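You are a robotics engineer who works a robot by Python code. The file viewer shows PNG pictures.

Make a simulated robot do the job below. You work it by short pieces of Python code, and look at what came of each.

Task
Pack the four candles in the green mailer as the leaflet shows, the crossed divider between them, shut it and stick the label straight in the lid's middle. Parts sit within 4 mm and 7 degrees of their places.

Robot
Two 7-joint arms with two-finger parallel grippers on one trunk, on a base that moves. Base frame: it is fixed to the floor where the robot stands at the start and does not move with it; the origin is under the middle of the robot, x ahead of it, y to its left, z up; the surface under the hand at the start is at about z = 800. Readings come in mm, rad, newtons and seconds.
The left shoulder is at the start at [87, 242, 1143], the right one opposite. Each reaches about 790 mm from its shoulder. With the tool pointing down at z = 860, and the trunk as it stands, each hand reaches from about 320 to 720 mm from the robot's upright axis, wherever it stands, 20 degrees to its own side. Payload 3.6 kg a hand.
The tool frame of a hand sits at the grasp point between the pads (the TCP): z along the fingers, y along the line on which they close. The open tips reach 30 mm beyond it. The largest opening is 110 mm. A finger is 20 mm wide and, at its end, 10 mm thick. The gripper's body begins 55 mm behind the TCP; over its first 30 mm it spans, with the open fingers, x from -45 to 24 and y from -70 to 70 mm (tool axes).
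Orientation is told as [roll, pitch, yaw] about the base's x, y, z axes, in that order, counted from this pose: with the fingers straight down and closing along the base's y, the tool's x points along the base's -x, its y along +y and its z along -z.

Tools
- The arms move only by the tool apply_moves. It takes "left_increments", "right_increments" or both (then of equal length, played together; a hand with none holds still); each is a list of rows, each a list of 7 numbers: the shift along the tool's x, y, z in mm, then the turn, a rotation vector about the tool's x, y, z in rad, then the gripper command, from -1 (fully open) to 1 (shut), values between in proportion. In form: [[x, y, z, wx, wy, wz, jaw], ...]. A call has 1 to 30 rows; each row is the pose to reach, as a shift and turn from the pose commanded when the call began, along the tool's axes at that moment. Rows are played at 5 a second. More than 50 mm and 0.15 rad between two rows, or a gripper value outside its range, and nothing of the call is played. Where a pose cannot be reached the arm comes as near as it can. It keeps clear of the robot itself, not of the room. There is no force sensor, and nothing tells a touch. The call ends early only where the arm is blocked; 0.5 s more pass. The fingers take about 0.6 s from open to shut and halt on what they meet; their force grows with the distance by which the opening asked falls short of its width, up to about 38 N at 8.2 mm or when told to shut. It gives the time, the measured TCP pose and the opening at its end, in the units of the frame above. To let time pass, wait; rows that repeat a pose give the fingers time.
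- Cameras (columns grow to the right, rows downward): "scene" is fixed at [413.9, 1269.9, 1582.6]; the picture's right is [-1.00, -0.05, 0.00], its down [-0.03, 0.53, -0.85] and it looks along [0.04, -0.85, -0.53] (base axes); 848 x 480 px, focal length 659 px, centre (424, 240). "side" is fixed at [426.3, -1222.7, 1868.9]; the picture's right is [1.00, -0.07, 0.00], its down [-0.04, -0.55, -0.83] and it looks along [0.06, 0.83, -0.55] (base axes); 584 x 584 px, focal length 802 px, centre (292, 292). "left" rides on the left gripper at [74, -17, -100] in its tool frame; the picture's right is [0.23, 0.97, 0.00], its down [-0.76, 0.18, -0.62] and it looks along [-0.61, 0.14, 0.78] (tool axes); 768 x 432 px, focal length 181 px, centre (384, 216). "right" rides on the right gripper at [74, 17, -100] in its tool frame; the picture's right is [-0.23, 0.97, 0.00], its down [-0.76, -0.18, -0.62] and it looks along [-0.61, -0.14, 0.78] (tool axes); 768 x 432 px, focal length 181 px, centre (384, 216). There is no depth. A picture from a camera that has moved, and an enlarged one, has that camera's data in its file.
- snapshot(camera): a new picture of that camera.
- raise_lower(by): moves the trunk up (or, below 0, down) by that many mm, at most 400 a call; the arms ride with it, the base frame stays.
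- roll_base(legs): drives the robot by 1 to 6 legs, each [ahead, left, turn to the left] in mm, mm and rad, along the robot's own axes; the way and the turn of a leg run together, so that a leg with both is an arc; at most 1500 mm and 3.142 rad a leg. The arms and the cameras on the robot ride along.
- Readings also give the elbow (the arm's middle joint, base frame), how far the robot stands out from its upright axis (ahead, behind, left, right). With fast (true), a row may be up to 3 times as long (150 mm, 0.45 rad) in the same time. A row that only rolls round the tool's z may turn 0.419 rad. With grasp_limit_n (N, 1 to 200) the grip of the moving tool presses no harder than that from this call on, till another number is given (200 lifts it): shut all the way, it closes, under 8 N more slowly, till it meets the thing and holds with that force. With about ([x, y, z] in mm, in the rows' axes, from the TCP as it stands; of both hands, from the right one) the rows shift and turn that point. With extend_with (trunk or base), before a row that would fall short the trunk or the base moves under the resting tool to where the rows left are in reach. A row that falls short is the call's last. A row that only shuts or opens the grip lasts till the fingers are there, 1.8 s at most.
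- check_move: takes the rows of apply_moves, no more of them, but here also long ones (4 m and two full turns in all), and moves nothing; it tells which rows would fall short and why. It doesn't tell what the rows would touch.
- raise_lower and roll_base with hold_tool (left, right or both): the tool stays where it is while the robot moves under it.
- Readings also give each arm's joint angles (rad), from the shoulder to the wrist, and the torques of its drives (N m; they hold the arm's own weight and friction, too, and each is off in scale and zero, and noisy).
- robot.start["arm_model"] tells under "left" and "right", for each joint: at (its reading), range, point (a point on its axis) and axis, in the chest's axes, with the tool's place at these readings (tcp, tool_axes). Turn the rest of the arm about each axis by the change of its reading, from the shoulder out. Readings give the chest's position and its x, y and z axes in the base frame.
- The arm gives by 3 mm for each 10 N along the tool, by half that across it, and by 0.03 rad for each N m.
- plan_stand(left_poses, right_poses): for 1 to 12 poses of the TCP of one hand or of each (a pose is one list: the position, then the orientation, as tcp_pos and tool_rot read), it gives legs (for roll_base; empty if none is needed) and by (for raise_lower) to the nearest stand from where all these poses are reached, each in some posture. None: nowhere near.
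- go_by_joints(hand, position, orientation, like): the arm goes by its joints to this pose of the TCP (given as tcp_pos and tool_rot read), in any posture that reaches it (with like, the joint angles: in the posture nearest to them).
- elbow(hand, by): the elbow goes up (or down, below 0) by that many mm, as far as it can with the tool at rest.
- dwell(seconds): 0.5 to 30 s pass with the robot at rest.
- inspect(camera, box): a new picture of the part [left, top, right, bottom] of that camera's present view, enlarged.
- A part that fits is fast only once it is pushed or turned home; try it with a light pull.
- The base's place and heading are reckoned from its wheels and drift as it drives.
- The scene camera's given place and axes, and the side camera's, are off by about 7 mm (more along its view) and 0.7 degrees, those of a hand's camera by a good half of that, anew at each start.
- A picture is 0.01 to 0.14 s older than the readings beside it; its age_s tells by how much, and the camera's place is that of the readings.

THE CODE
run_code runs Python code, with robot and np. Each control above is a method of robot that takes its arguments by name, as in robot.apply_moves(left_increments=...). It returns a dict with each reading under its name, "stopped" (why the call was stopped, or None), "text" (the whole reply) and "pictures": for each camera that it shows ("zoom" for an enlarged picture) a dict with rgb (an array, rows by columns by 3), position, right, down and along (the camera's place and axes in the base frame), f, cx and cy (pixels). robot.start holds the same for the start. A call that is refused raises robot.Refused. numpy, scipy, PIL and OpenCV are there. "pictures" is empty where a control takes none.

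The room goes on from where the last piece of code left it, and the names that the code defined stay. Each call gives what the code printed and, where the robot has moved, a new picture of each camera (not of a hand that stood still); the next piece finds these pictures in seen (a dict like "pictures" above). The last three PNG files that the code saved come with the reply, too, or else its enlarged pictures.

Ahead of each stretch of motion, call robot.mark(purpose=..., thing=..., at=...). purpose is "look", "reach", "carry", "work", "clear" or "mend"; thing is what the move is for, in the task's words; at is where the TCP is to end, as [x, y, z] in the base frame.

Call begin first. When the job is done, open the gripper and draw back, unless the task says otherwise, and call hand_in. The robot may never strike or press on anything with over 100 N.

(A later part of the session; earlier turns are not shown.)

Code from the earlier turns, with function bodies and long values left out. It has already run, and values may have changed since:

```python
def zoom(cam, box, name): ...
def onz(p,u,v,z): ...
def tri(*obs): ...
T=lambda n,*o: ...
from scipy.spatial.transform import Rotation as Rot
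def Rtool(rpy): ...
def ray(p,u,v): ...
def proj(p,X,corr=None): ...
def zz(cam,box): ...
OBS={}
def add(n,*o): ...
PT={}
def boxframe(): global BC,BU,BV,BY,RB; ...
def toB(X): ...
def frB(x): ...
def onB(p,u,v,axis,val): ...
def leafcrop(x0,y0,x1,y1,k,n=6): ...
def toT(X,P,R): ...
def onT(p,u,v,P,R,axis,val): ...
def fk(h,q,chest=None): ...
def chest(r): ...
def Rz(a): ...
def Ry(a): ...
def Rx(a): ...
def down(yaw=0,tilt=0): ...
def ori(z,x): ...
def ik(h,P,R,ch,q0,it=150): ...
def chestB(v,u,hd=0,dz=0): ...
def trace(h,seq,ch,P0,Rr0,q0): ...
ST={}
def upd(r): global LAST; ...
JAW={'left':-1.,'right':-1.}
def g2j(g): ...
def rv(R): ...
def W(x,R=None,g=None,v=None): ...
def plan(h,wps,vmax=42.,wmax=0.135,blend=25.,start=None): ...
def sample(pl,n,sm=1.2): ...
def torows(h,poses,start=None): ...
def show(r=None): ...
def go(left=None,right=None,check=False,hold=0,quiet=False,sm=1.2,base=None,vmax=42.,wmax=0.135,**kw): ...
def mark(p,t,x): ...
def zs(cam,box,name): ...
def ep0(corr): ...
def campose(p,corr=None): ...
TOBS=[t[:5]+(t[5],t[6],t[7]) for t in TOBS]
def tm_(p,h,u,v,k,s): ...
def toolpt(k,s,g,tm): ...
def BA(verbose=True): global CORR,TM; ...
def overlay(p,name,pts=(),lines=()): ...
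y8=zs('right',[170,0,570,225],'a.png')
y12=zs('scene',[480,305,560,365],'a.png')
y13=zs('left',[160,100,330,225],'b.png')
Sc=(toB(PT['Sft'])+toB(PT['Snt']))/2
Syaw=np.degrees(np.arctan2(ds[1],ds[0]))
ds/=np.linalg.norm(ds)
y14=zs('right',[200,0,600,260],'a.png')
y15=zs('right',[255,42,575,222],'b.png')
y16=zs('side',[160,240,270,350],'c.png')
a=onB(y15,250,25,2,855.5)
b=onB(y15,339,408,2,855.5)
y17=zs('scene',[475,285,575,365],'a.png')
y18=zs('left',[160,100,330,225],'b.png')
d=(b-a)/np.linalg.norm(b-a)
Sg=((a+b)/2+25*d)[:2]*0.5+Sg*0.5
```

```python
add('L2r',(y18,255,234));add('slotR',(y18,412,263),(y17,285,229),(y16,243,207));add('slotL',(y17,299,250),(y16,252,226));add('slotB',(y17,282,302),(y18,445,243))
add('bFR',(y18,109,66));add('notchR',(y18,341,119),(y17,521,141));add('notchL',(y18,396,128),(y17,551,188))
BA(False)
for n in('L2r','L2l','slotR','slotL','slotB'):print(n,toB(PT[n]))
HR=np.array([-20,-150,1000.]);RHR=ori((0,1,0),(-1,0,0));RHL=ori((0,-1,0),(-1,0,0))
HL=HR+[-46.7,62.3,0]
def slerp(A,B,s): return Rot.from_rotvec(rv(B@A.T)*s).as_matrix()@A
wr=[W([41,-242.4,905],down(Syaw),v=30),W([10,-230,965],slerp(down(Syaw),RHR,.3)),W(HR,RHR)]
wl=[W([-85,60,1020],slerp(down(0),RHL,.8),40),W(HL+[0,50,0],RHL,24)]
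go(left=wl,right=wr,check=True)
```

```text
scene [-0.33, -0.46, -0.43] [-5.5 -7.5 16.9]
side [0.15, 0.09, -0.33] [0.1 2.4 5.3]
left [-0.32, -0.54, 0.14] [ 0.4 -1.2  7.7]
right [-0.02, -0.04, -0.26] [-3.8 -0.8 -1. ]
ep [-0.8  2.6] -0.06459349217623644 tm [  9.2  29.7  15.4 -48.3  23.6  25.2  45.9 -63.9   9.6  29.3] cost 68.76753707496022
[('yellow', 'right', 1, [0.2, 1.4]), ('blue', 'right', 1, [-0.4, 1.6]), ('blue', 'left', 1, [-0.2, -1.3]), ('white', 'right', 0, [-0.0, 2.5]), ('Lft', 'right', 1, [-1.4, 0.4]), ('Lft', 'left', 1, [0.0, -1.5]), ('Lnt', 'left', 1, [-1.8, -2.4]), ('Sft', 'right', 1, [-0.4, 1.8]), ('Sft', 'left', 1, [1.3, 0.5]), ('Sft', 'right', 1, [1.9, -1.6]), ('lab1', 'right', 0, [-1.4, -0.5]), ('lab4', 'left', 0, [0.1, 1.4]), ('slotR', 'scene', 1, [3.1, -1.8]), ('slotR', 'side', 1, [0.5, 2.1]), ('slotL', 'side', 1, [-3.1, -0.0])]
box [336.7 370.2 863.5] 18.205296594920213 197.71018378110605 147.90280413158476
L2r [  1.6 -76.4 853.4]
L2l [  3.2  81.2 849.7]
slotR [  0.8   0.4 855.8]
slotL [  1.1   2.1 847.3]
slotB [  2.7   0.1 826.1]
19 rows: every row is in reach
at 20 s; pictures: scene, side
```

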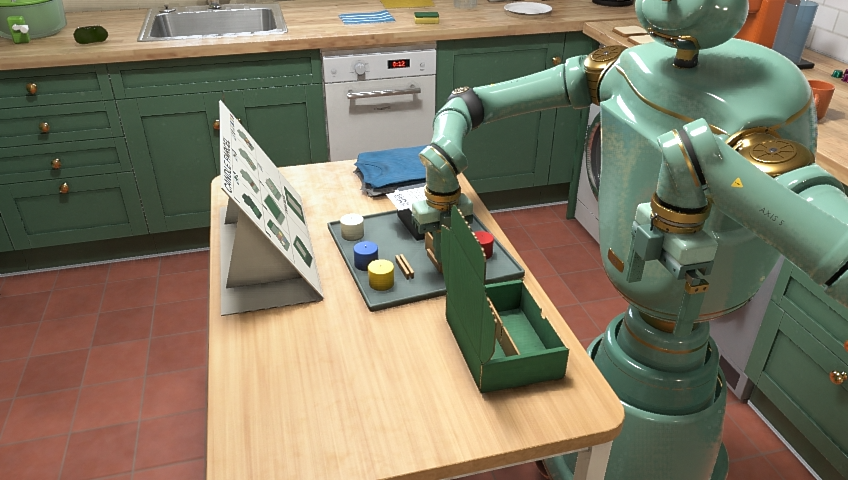

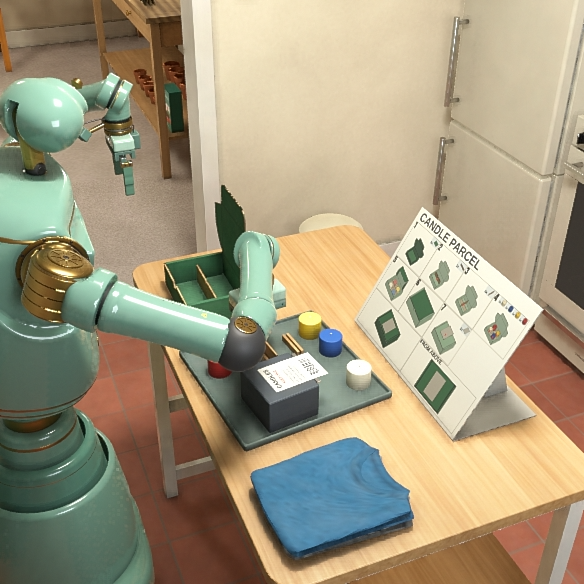

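```python
OBS['slotR'][-1]=(y16,252,226);OBS['slotL'][-1]=(y16,243,207)
BA(False)
for n in('L2r','L2l','slotR','slotL','slotB'):print(n,toB(PT[n]))
mark('carry','short divider strip',HR)
go(left=wl,right=wr)
y20=zs('left',[260,90,520,236],'a.png')
y21=zs('right',[255,20,575,222],'b.png')
```

```text
scene [-0.34, -0.45, -0.43] [-5.7 -7.7 16.4]
side [0.17, 0.1, -0.33] [0.  2.9 5.1]
left [-0.3, -0.54, 0.15] [ 0.4 -1.1  7.7]
right [-0.02, -0.04, -0.26] [-3.8 -0.8 -1. ]
ep [-0.9  2.8] -0.08335367960172274 tm [  9.3  29.7  15.5 -48.4  23.6  25.2  45.9 -63.9   9.6  29.4] cost 55.481041477535804
[('yellow', 'right', 1, [0.1, 1.4]), ('blue', 'right', 1, [-0.5, 1.6]), ('white', 'right', 0, [0.0, 2.5]), ('Lft', 'right', 1, [-1.3, 0.5]), ('Lft', 'left', 1, [0.0, -1.4]), ('Lnt', 'left', 1, [-1.8, -2.3]), ('Sft', 'right', 1, [-0.4, 1.8]), ('Sft', 'left', 1, [1.4, 0.6]), ('Sft', 'right', 1, [1.9, -1.6]), ('lab1', 'right', 0, [-1.4, -0.5]), ('lab4', 'left', 0, [0.1, 1.5])]
box [336.7 370.3 863.5] 18.181495669995986 197.74190778706176 147.94307619478093
L2r [  1.6 -76.5 853.3]
L2l [  3.   80.5 850.3]
slotR [  2.6  -3.6 850.6]
slotL [  2.7   8.8 853. ]
slotB [  2.6  -0.  825.8]
["left joints allow a turn about the tool's z of: [4.538, -2.793]", "right joints allow a turn about the tool's z of: [2.793, -4.363]"]
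left B [-67.1 -38.4 999.9] z [-0.002, -1.0, 0.0] x [-1.0, 0.002, 0.003] gap 24.2 q [0.72, 1.06, -0.9, 2.23, 2.74, -0.68, 0.24] elb [-245.  381. 1005.]
right B [ -19.4 -149.6 1000.2] z [0.001, 1.0, -0.002] x [-1.0, 0.001, 0.0] gap 2.1 q [0.87, 0.8, -0.97, 2.06, 2.48, -0.66, 0.48] elb [-190. -570.  970.]
t 24.5 stopped None
at 25 s; pictures: scene, right, left, side, a.png, b.png
```

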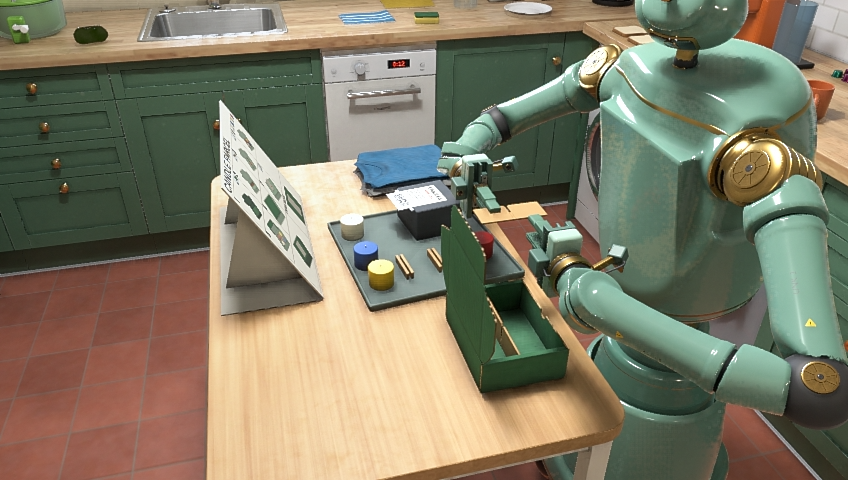

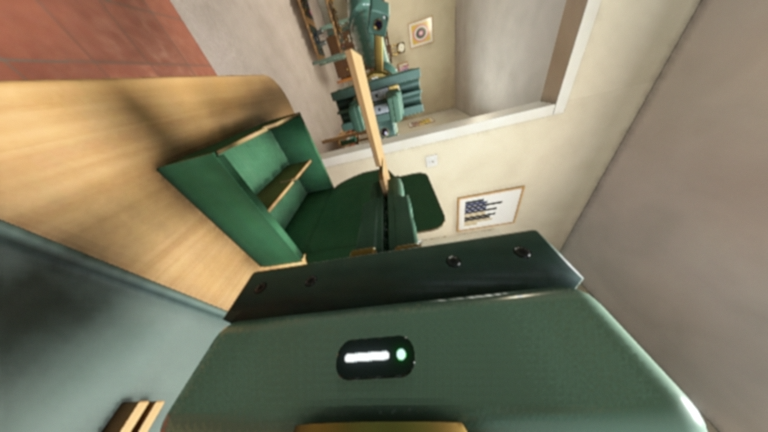

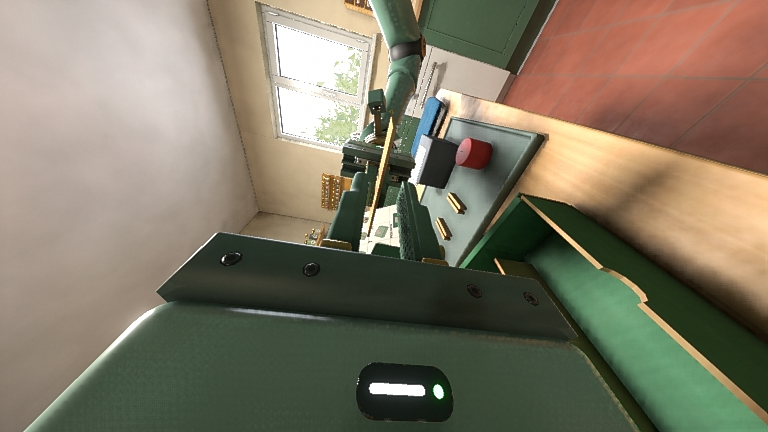

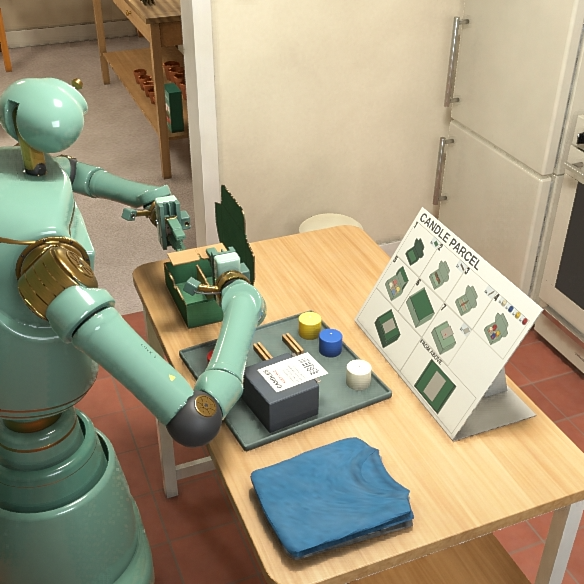

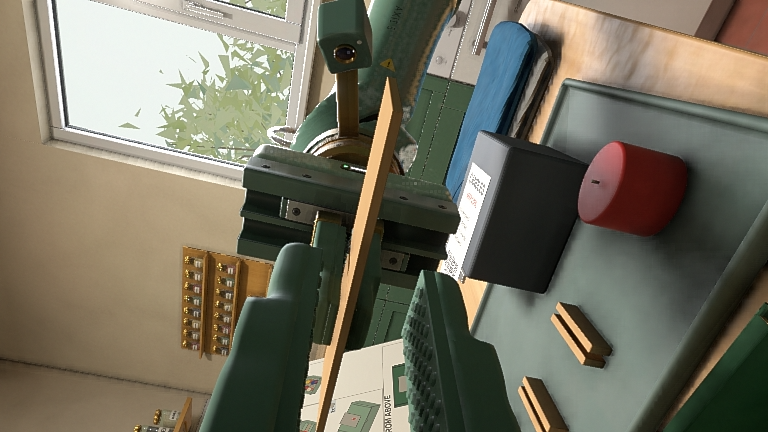

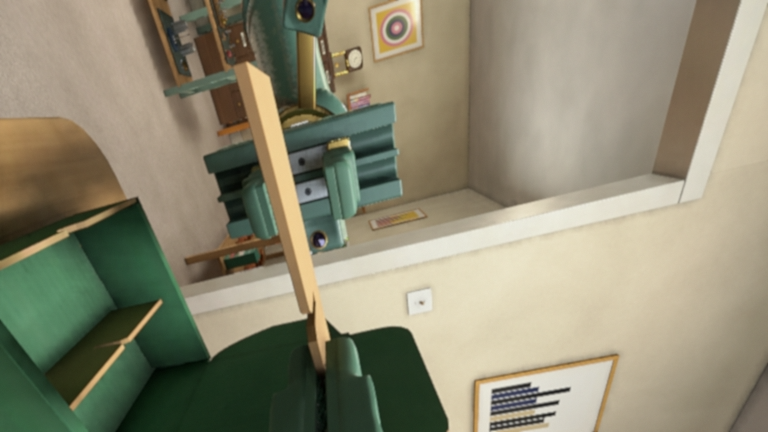

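```python
y22=zs('scene',[440,160,581,240],'a.png')
y23=zs('side',[150,190,248,288],'b.png')
SP=[toB(ST['right']['P']+ST['right']['R']@[x,0,z]) for x in(24.7-60.5,24.7,24.7+60.5) for z in(7.8,54.3)]
overlay(y22,'a.png',SP);overlay(y23,'b.png',SP);overlay(y20,'c.png',SP)
print(np.array(SP))
```

```text
[[  16.4 -141.9 1000.2]
 [  16.5  -95.4 1000.1]
 [ -44.1 -141.8 1000.2]
 [ -44.   -95.3 1000.1]
 [-104.6 -141.7 1000.2]
 [-104.5  -95.2 1000.1]]
at 25 s; pictures: a.png, b.png, c.png
```

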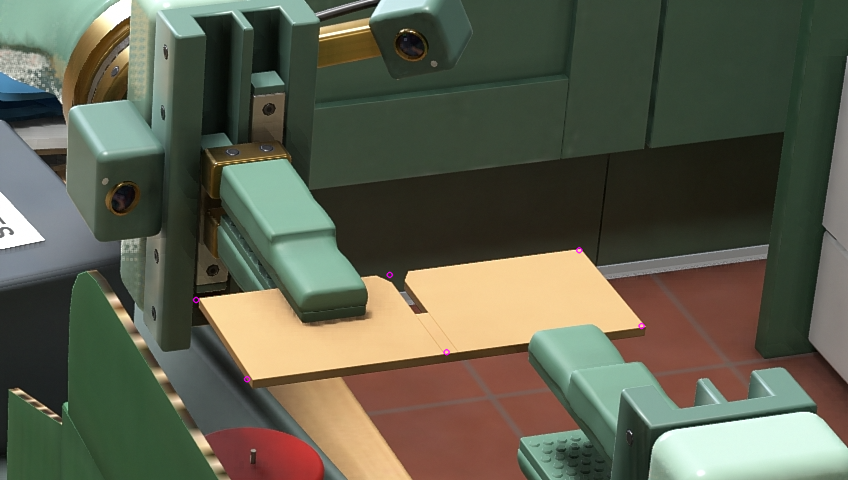

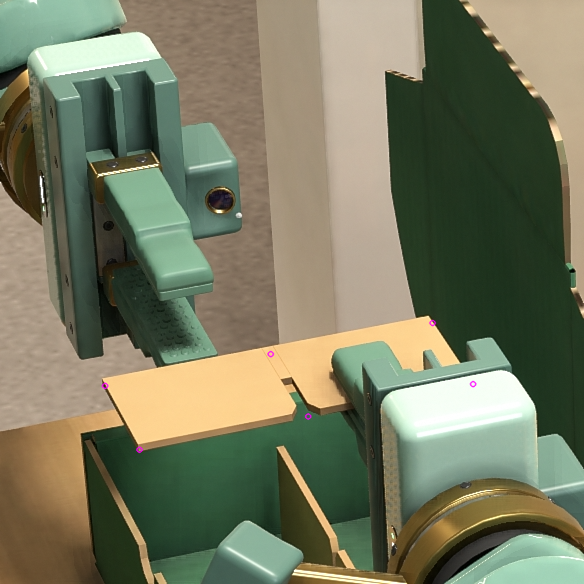

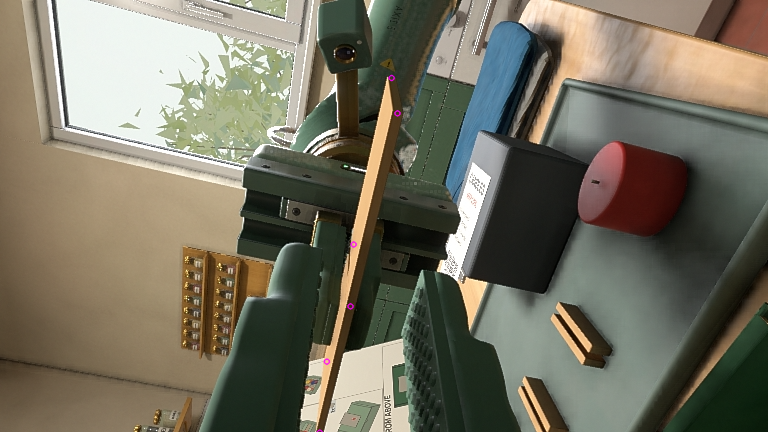

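```python
cs_=[onB(y22,*o,2,1001.8) for o in((198,299),(251,380),(579,249),(645,327),(421,313))];print(np.array(cs_))
print(np.array([onB(y23,*o,2,1001.8) for o in((139,445),(103,380),(430,317),(286,378))]))
def jaw(h,gs,**kw):
    r=upd(robot.apply_moves(**{h+'_increments':[[0,0,0,0,0,0,g2j(g)] for g in gs]},**kw));JAW[h]=g2j(gs[-1]);print(h,'gap',ST[h]['gap'],toB(ST[h]['P']),r['stopped']);return r
HL=np.array([-66.5,-87.5,1000.2])
mark('reach','short divider strip',HL)
go(left=[W(HL,RHL,16,v=30)])
jaw('left',[0,0])
HO={h:dict(ST[h]) for h in ST}
y24=zs('scene',[440,160,581,240],'a.png')
show()
```

```text
[[  16.6 -139.3 1001.8]
 [  16.5  -91.7 1001.8]
 [-103.5 -139.4 1001.8]
 [-103.9  -91.4 1001.8]
 [ -43.8 -115.3 1001.8]]
[[-104.4 -141.6 1001.8]
 [-104.7  -94.2 1001.8]
 [  16.2  -94.1 1001.8]
 [ -44.4 -116.6 1001.8]]
["left joints allow a turn about the tool's z of: [4.363, -2.967]"]
left B [ -66.7  -89.  1001.2] z [0.002, -1.0, -0.002] x [-1.0, -0.002, 0.0] gap 16.1 q [0.8, 0.92, -1.0, 2.24, 2.45, -0.54, 0.42] elb [-213.  349.  982.]
right B [ -19.2 -149.7 1000.1] z [-0.001, 1.0, -0.002] x [-1.0, -0.001, -0.0] gap 2.1 q [0.87, 0.8, -0.97, 2.05, 2.48, -0.66, 0.47] elb [-190. -574.  972.]
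t 25.8 stopped None
left gap 1.8 [ -66.5  -89.  1001.5] None
left B [ -66.5  -89.  1001.5] z [0.002, -1.0, -0.002] x [-1.0, -0.002, 0.002] gap 1.8 q [0.8, 0.92, -1.0, 2.24, 2.46, -0.54, 0.42] elb [-215.  350.  981.]
right B [ -19.  -149.6 1000.4] z [0.001, 1.0, 0.0] x [-1.0, 0.001, 0.0] gap 2.1 q [0.87, 0.8, -0.97, 2.05, 2.48, -0.66, 0.47] elb [-192. -572.  970.]
t 26.6 stopped None
at 27 s; pictures: scene, left, side, a.png
```

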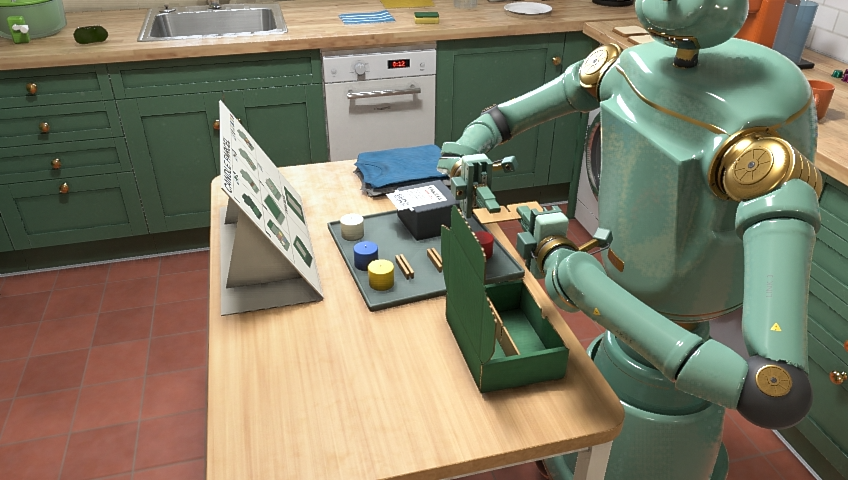

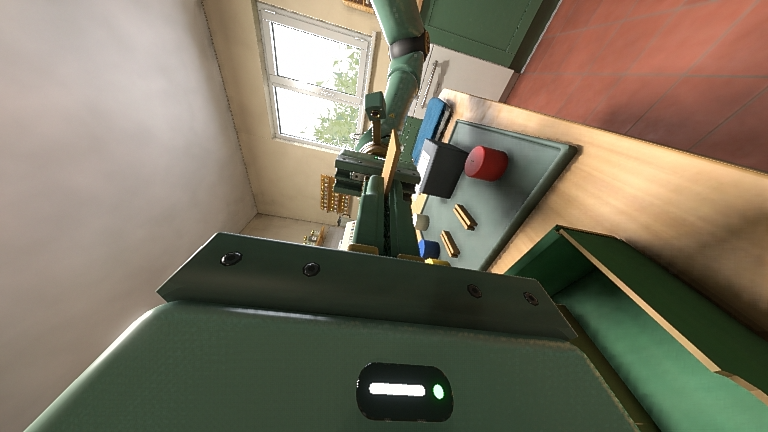

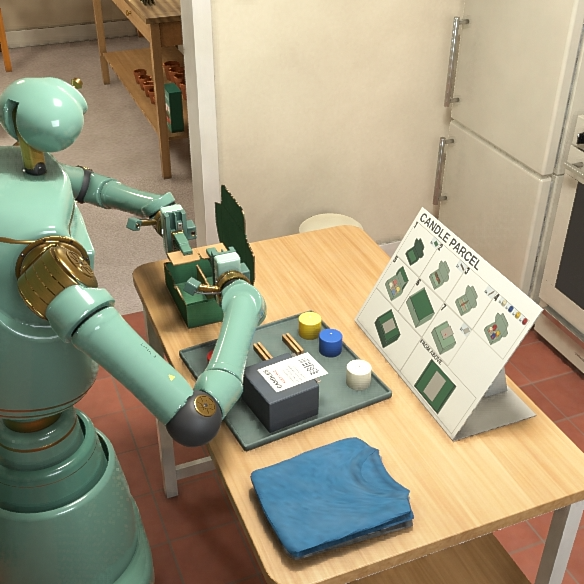

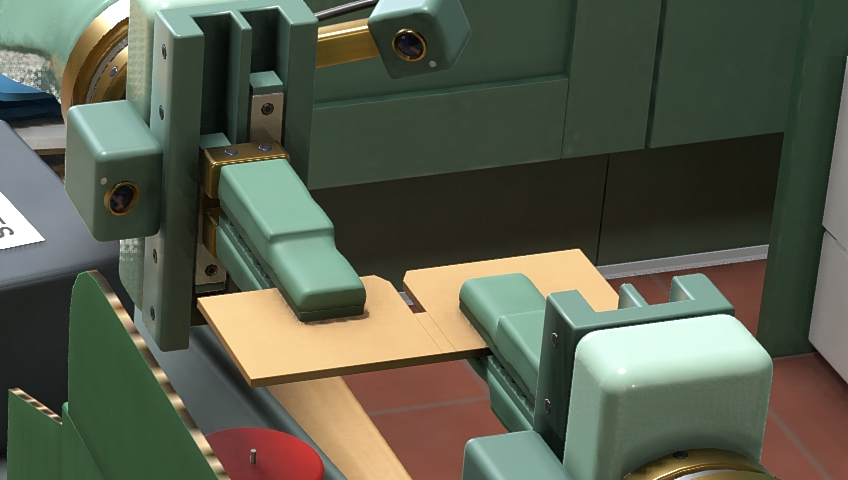

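```python
SLT=(frB([-43.7,-141,1000.4])-HO['left']['P'])@HO['left']['R'];print('slot mouth in left tool',SLT)
mark('clear','short divider strip',[-19,-200,1000])
jaw('right',[20])
go(right=[W([-19,-195,1000],RHR,30)],quiet=True)
cand={k:toB(PT[k]) for k in('yellow','blue','red','white')};print(cand)
TILT=12
wr=[W([0,-250,1000],slerp(RHR,down(0,TILT),.35),60),W([cand['yellow'][0]-30,cand['yellow'][1]-25,975],down(0,TILT),70)]
wl=[W([-55,-50,1000],slerp(RHL,down(0),.4)),W([2.4-22.7,2,965],down(0))]
go(left=wl,right=wr,check=True)
```

```text
slot mouth in left tool [-22.7   1.   52.1]
right gap 19.7 [ -19.6 -151.3 1000.5] None
["right joints allow a turn about the tool's z of: [2.793, -4.363]"]
{'yellow': array([ 168.9, -224.3,  854.5]), 'blue': array([ 185.6, -297.2,  855.3]), 'red': array([ -55.5, -277.4,  853.9]), 'white': array([ 194.1, -416.9,  853.7])}
13 rows: every row is in reach
at 29 s; pictures: scene, right, side
```

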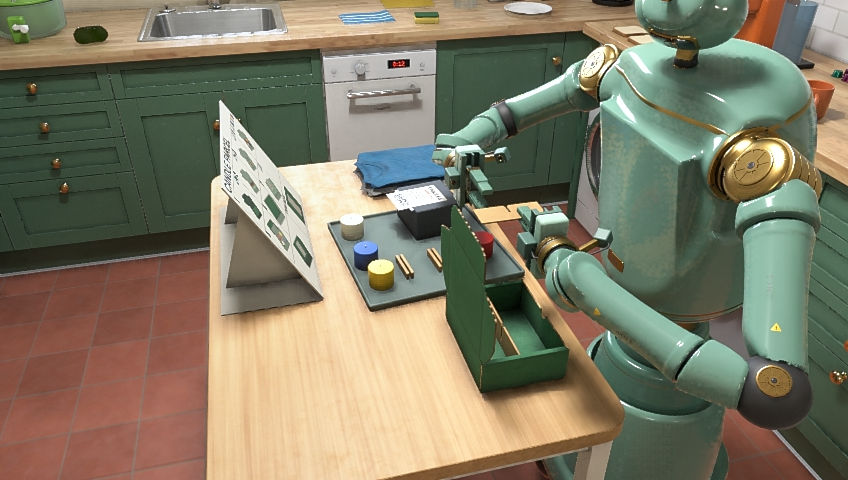

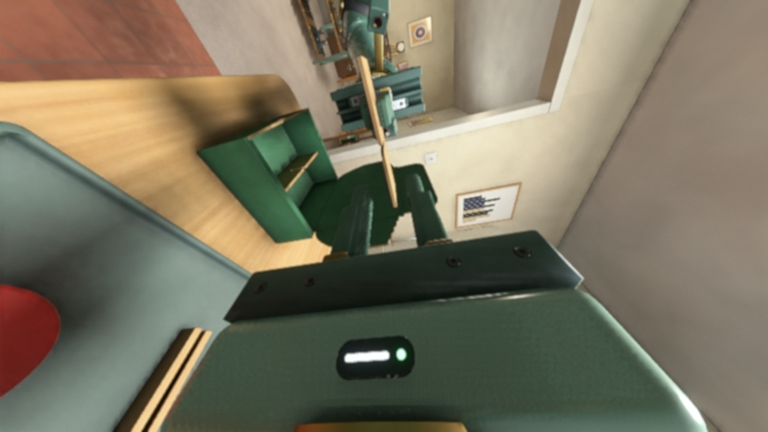

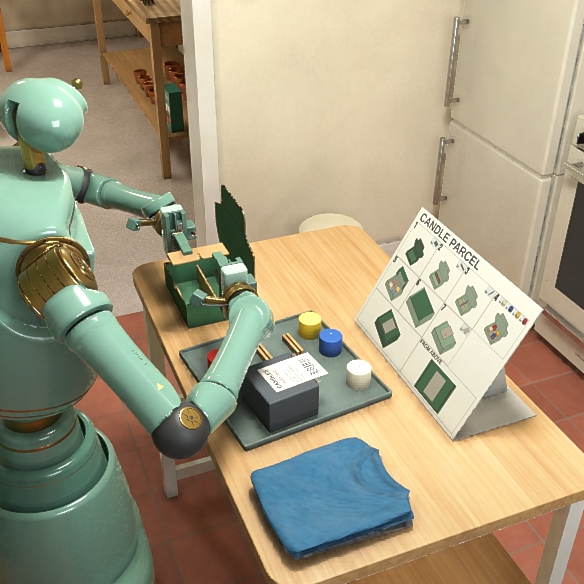

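```python
mark('carry','short divider strip',[-20,2,856])
go(left=wl,right=wr)
y25=zs('left',[290,70,500,215],'a.png')
y26=zs('scene',[460,255,601,365],'b.png')
y27=zs('side',[160,220,270,330],'c.png')
```

```text
["left joints allow a turn about the tool's z of: [5.585, -1.571]", "right joints allow a turn about the tool's z of: [1.396, -5.061]"]
left B [-20.1   3.1 963.2] z [0.006, 0.001, -1.0] x [-1.0, -0.002, -0.006] gap 1.8 q [1.98, 0.65, -1.78, 2.11, 2.2, -1.7, 1.96] elb [ -88.  281. 1192.]
right B [ 138.6 -250.2  974.2] z [0.207, 0.006, -0.978] x [-0.978, -0.005, -0.207] gap 70.0 q [1.78, 0.5, -1.54, 1.58, 1.98, -1.83, 1.66] elb [ -62. -489. 1150.]
t 32.3 stopped None
at 32 s; pictures: scene, right, left, side, a.png, b.png, c.png
```

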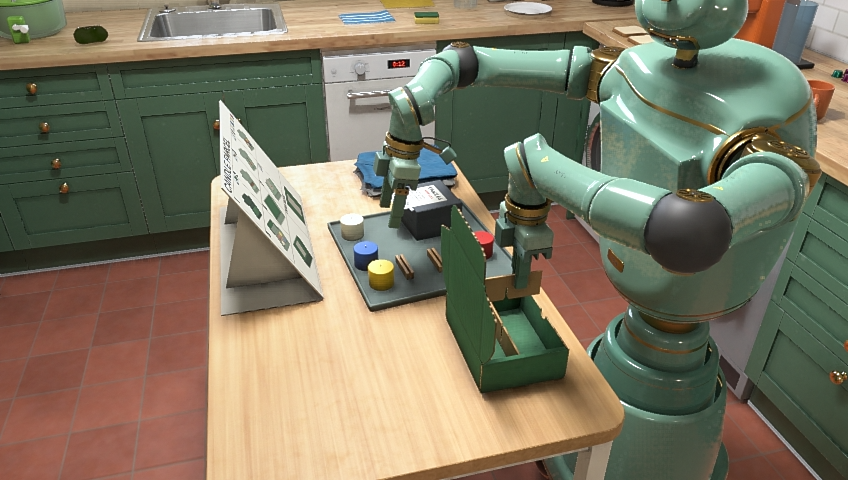

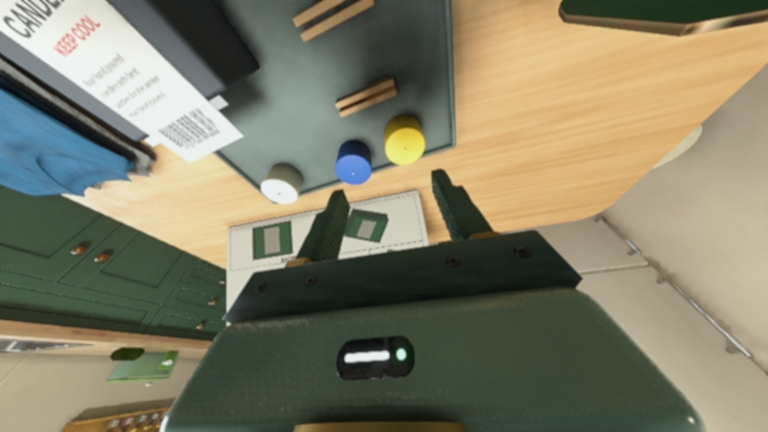

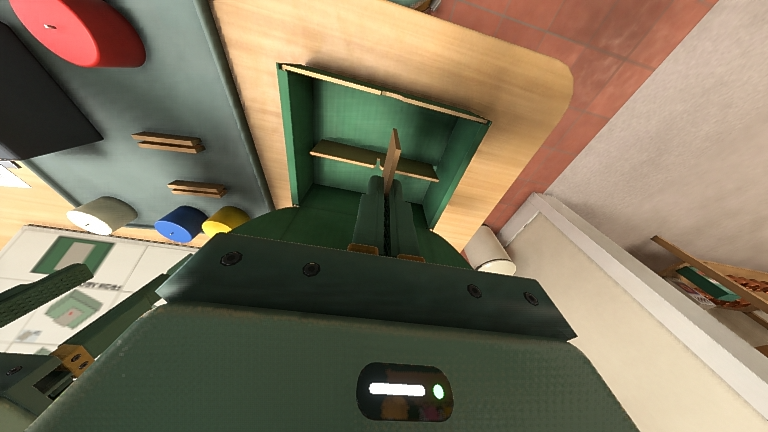

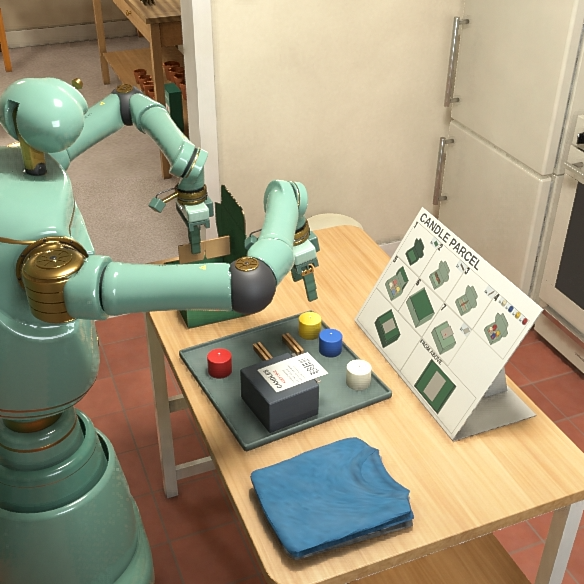

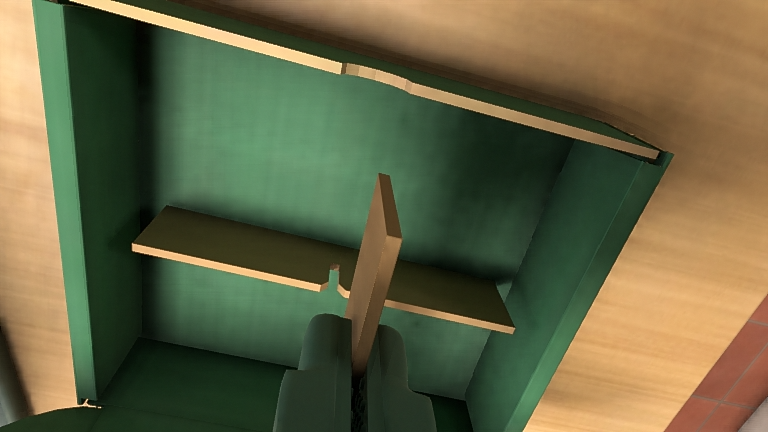

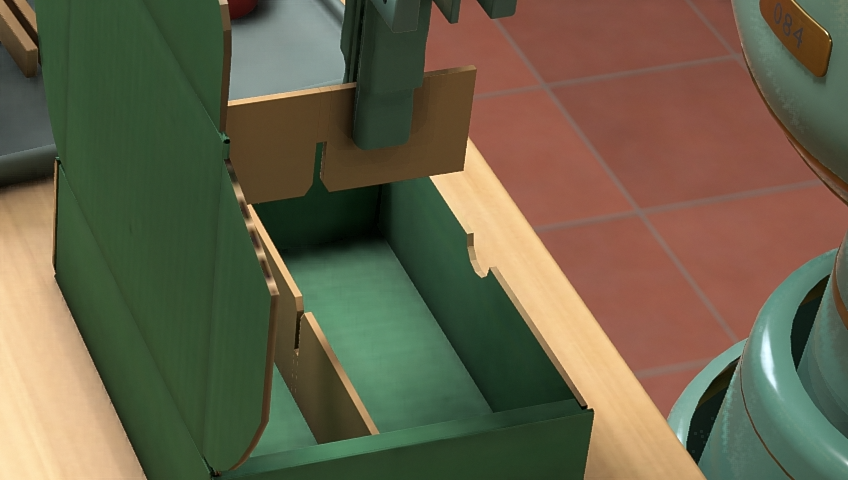

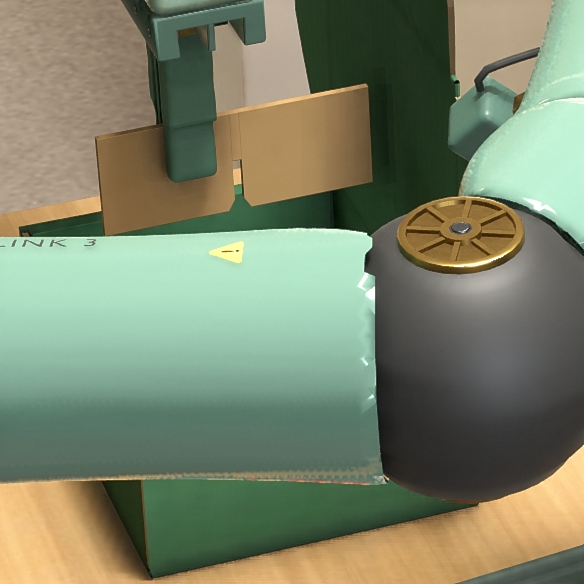

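```python
add('L2r',(y25,132,248));add('L2l',(y25,514,330));add('slotR',(y25,320,287));add('slotB',(y25,336,266));add('bFL',(y25,674,153));add('bBR',(y25,77,404))
add('notchR',(y25,342,68));add('notchL',(y25,412,89))
add('S3t',(y25,394,237),(y26,474,67),(y27,97,138));add('S3b',(y25,384,175),(y26,464,170),(y27,106,234))
add('S3slot',(y26,321,142),(y27,236,160))
OBS['slotR']=[(y18,412,263),(y25,320,287),(y17,285,229),(y16,252,226)]
BA(False)
for n in('L2r','L2l','slotR','slotL','slotB','S3t','S3b','S3slot'):print(n,toB(PT[n]),toT(PT[n],ST['left']['P'],ST['left']['R']))
show()
print('long top',[onB(y25,*o,2,851.5) for o in((132,248),(514,330),(320,287),(349,294))])
print('long bottom',[onB(y25,*o,2,804) for o in((166,206),(496,281))])
print('slot',[onB(y25,*o,0,1) for o in((329,280),(339,282),(331,268),(340,269))])
print('scene long top',[onB(y26,*o,2,851.5) for o in((375,433),(308,313),(298,296),(251,207))])
print('scene short slot',[onB(y26,*o,1,4.6) for o in((317,143),(325,142),(314,180),(321,179),(305,195),(328,191))])
```

```text
scene [-0.33, -0.38, -0.4] [-7.2 -7.5 15.7]
side [0.15, 0.12, -0.34] [-0.7  2.4  5.6]
left [-0.33, -0.57, 0.23] [ 0.6 -1.1  7.4]
right [0.05, -0.08, -0.2] [-3.7 -0.7 -1.4]
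ep [-0.6  1.6] -0.026712898395109687 tm [  9.2  29.8  15.3 -48.2  23.8  25.2  45.9 -64.2   9.7  29.3] cost 72.63244108000647
[('yellow', 'right', 1, [0.3, 1.3]), ('blue', 'right', 1, [-0.3, 1.4]), ('white', 'right', 0, [0.1, 2.7]), ('Lft', 'right', 1, [-1.3, 0.3]), ('Lnt', 'left', 1, [-1.6, -2.0]), ('Sft', 'right', 1, [-0.5, 1.6]), ('Sft', 'left', 1, [1.5, 1.0]), ('Sft', 'right', 1, [1.8, -1.9]), ('bBR', 'left', 1, [1.6, -0.1]), ('lab1', 'right', 0, [-1.3, -0.4]), ('lab4', 'left', 0, [0.3, 1.7]), ('L2r', 'left', 1, [1.6, 0.4])]
box [336.7 369.7 863.2] 18.173918310411512 197.88764032174632 148.16378773534097
L2r [  1.6 -76.7 852.9] [-20.7 -80.5 110.3]
L2l [  2.5  79.1 850.9] [-21.8  75.3 112.5]
slotR [  2.5  -4.  850.1] [-21.7  -7.8 113.2]
slotL [  2.6   8.6 852.6] [-21.9   4.8 110.7]
slotB [  2.4   0.5 825.8] [-21.5  -3.4 137.5]
S3t [-57.8   3.4 956.2] [38.  -0.2  6.8]
S3b [-57.5   4.2 908.5] [37.9  0.6 54.4]
S3slot [  2.6   5.1 932.9] [-22.3   1.4  30.4]
left B [-19.9   3.6 963.2] z [0.006, 0.001, -1.0] x [-1.0, -0.002, -0.006] gap 1.8 q [1.98, 0.65, -1.78, 2.11, 2.2, -1.7, 1.96] elb [ -88.  282. 1192.]
right B [ 138.8 -249.7  974.2] z [0.207, 0.006, -0.978] x [-0.978, -0.005, -0.207] gap 70.0 q [1.78, 0.5, -1.54, 1.58, 1.98, -1.83, 1.66] elb [ -62. -489. 1150.]
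t 32.3 stopped None
long top [array([  2.2, -78.7, 851.5]), array([  2.1,  78.6, 851.5]), array([  1.6,  -5.2, 851.5]), array([  1.9,   6.8, 851.5])]
long bottom [array([  0.5, -78.6, 804. ]), array([  0.4,  80. , 804. ])]
slot [array([  1. ,  -1.9, 844.2]), array([  1. ,   2.3, 844. ]), array([  1. ,  -1.6, 831.4]), array([  1. ,   2.4, 830.3])]
scene long top [array([  2.8,  78.4, 851.5]), array([  2.7,   7.5, 851.5]), array([  2.9,  -3.3, 851.5]), array([  1.7, -61.7, 851.5])]
scene short slot [array([  3.8,   4.6, 932.3]), array([  0.6,   4.6, 932.2]), array([  3.7,   4.6, 914.8]), array([  0.9,   4.6, 914.7]), array([  6.9,   4.6, 908.2]), array([ -2.4,   4.6, 908.4])]
at 32 s; pictures: none, as the robot has not moved
```

```python
go(left=[W([-19.9,0.3,909],down(0),v=30)])
y28=zs('left',[290,70,500,215],'a.png')
y29=zs('scene',[470,285,570,360],'b.png')
print(proj(y29,frB([2.3,0.4,851.5])),proj(y29,frB([2.3,2,856])))
```

```text
["left joints allow a turn about the tool's z of: [5.585, -1.396]"]
left B [-21.3   1.3 909.8] z [-0.004, 0.001, -1.0] x [-1.0, -0.003, 0.004] gap 1.8 q [1.85, 0.62, -1.82, 2.09, 2.03, -1.64, 1.96] elb [ -81.  275. 1162.]
right B [ 138.7 -249.7  974.3] z [0.207, 0.006, -0.978] x [-0.978, -0.005, -0.207] gap 70.0 q [1.78, 0.5, -1.54, 1.58, 1.98, -1.83, 1.66] elb [ -63. -493. 1150.]
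t 33.6 stopped None
[313.1 250.4] [316.3 241.1]
at 34 s; pictures: scene, left, side, a.png, b.png
```

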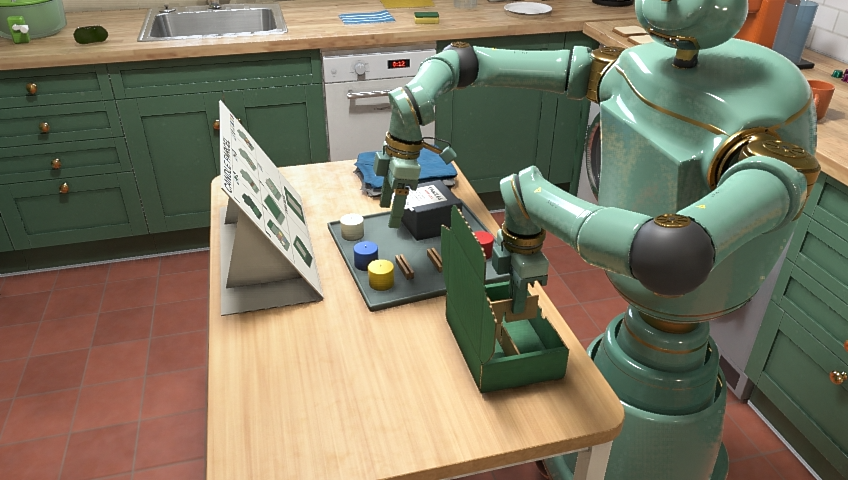

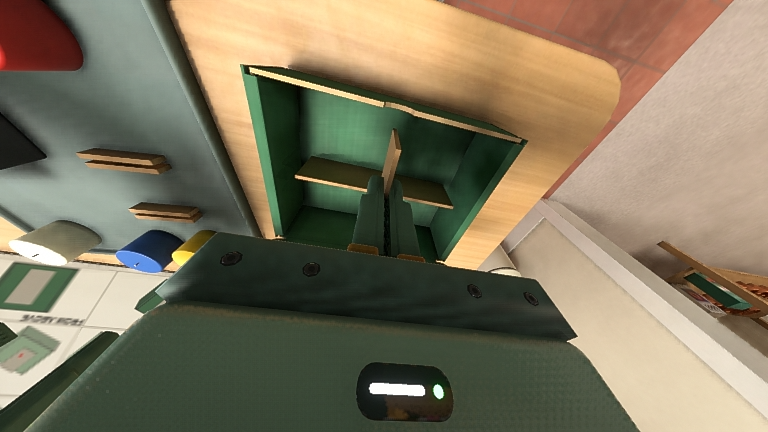

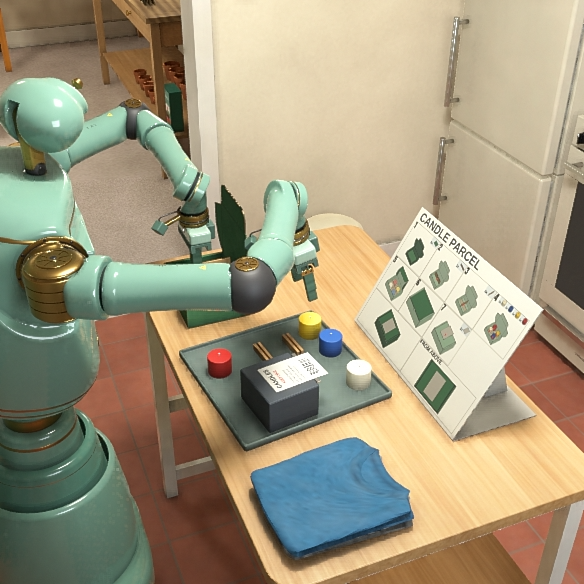

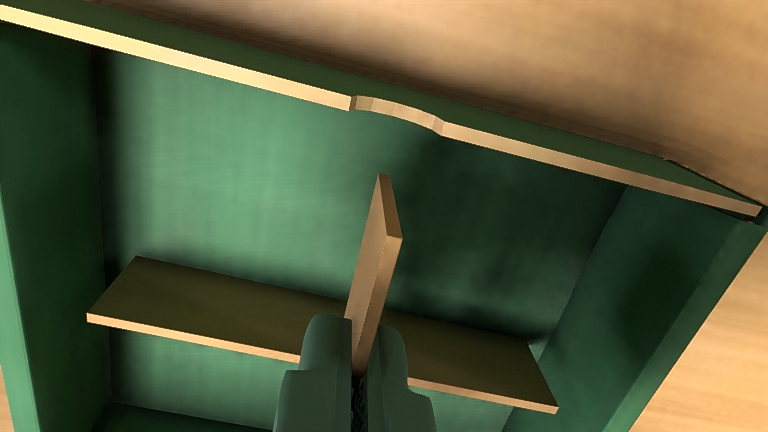

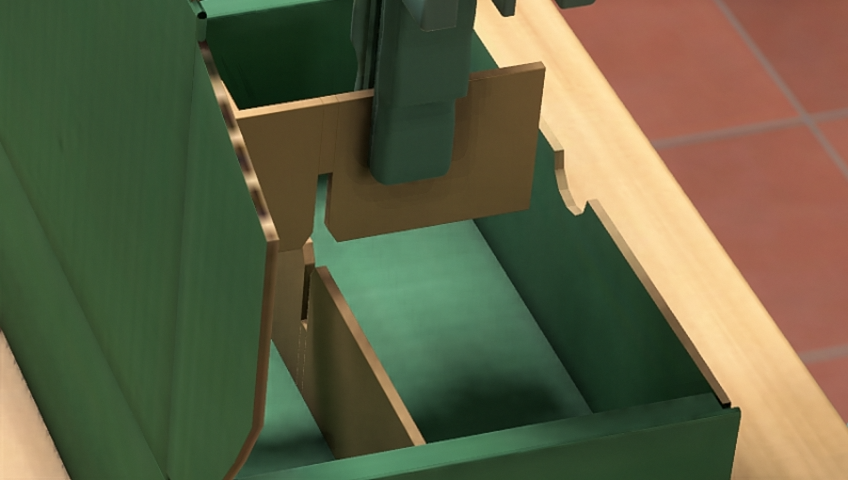

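```python
print('long ends',[onB(y28,*o,2,851.5) for o in((87,318),(558,410))],[onB(y28,*o,2,804) for o in((136,256),(528,344))])
print('short slot',[onB(y29,*o,1,3.0) for o in((318,175),(333,173),(313,227),(326,225),(300,248),(337,241))])
print('long',[onB(y29,*o,1,6.8) for o in((322,267),)],[onB(y29,*o,1,-5.4) for o in((308,243),)],[onB(y29,*o,1,-1.6) for o in((310,266),(305,320))])
print('long z',[onB(y29,*o,2,851.5) for o in((322,267),(308,243),(421,444))])
```

```text
long ends [array([  1.9, -78.8, 851.5]), array([  2.1,  78.3, 851.5])] [array([  0.2, -78.5, 804. ]), array([  2.3,  80.1, 804. ])]
short slot [array([  3.9,   3. , 879.6]), array([ -0.3,   3. , 879.4]), array([  4.,   3., 862.]), array([  0.4,   3. , 861.9]), array([  7.3,   3. , 855.4]), array([ -3.2,   3. , 855.7])]
long [array([  2.1,   6.8, 850.9])] [array([  1.4,  -5.4, 849.2])] [array([  1.9,  -1.6, 844.4]), array([  2.1,  -1.6, 825.4])]
long z [array([  2.4,   7.5, 851.5]), array([  2.5,  -2.8, 851.5]), array([  2.5,  78.8, 851.5])]
at 34 s; pictures: none, as the robot has not moved
```

```python
def rel(h,steps,g=None,**kw):
    "steps: list of box-frame shifts from the commanded pose"
    R=ST[h]['R'];j=JAW[h] if g is None else g2j(g)
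    r=upd(robot.apply_moves(**{h+'_increments':[[float(a) for a in R.T@RB@np.array(s,float)]+[0,0,0,j] for s in steps]},**kw));JAW[h]=j
    Rb=RB.T@ST[h]['R'];print(h,toB(ST[h]['P']),'z',Rb[:,2].round(3).tolist(),'x',Rb[:,0].round(3).tolist(),'gap',ST[h]['gap'],'tau',ST[h]['tau'],r['stopped']);return r
mark('work','short divider strip',[-21,0,857])
rel('left',[[.3,-1.3,-4],[.3,-1.3,-12],[.3,-1.3,-21],[.3,-1.3,-28],[.3,-1.3,-34]])
y30=zs('left',[290,70,500,215],'a.png')
y31=zs('scene',[470,285,570,360],'b.png')
```

```text
left [-18.5  -0.8 876.4] z [-0.004, 0.001, -1.0] x [-1.0, -0.003, 0.004] gap 1.8 tau [12.9 -0.   6.2  0.1  0.1 -0.  -0. ] None
at 36 s; pictures: scene, left, side, a.png, b.png
```

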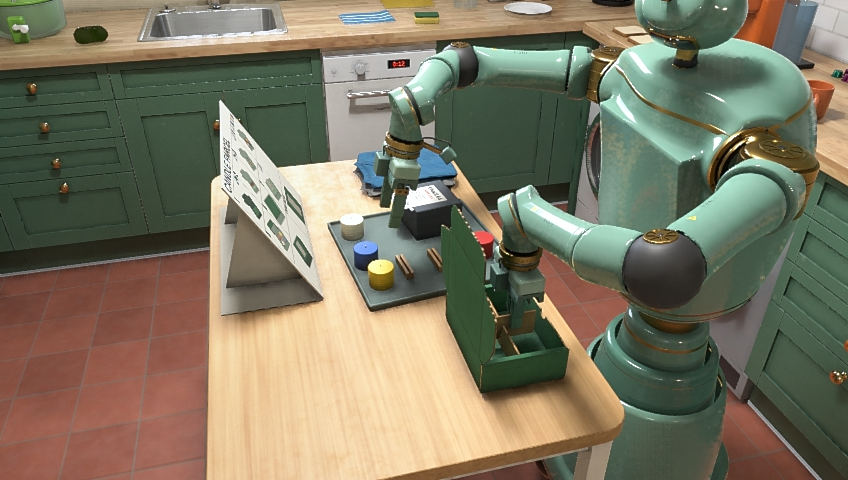

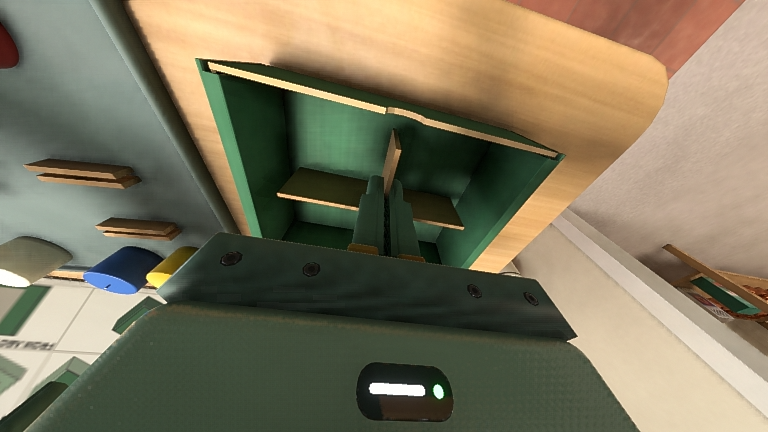

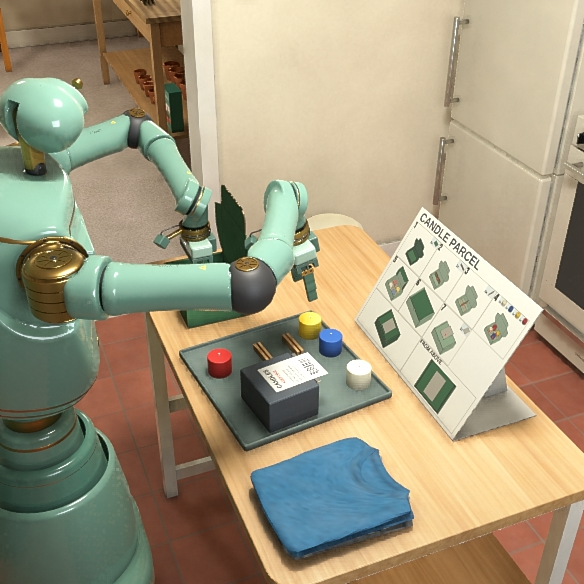

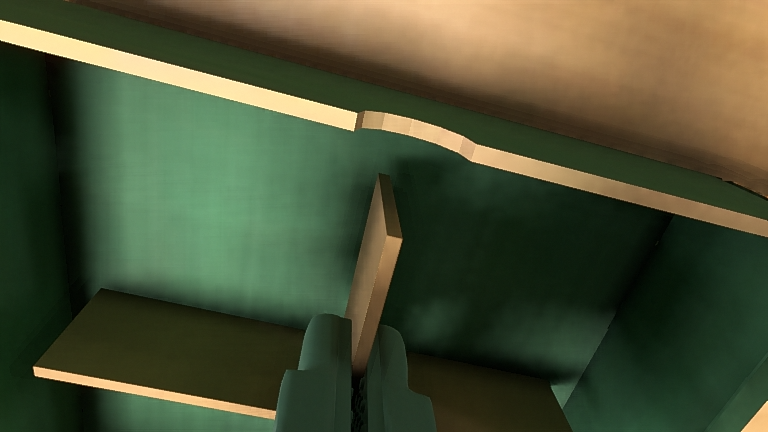

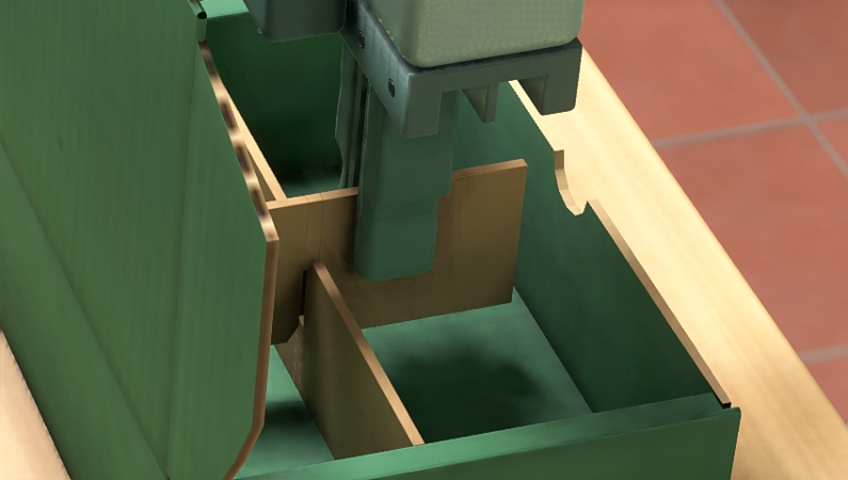

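```python
rel('left',[[-1.5,.3,-4],[-2,.5,-10],[-2.6,.6,-15],[-3.2,.6,-19.5]])
y32=zs('left',[250,90,520,242],'a.png')
y33=zs('scene',[470,285,570,360],'b.png')
```

```text
left [-22.7   0.8 858.1] z [-0.001, 0.003, -1.0] x [-1.0, -0.003, 0.001] gap 1.8 tau [11.4  0.1  5.4  0.5  0.2  0.1 -0.1] None
at 37 s; pictures: scene, left, side, a.png, b.png
```

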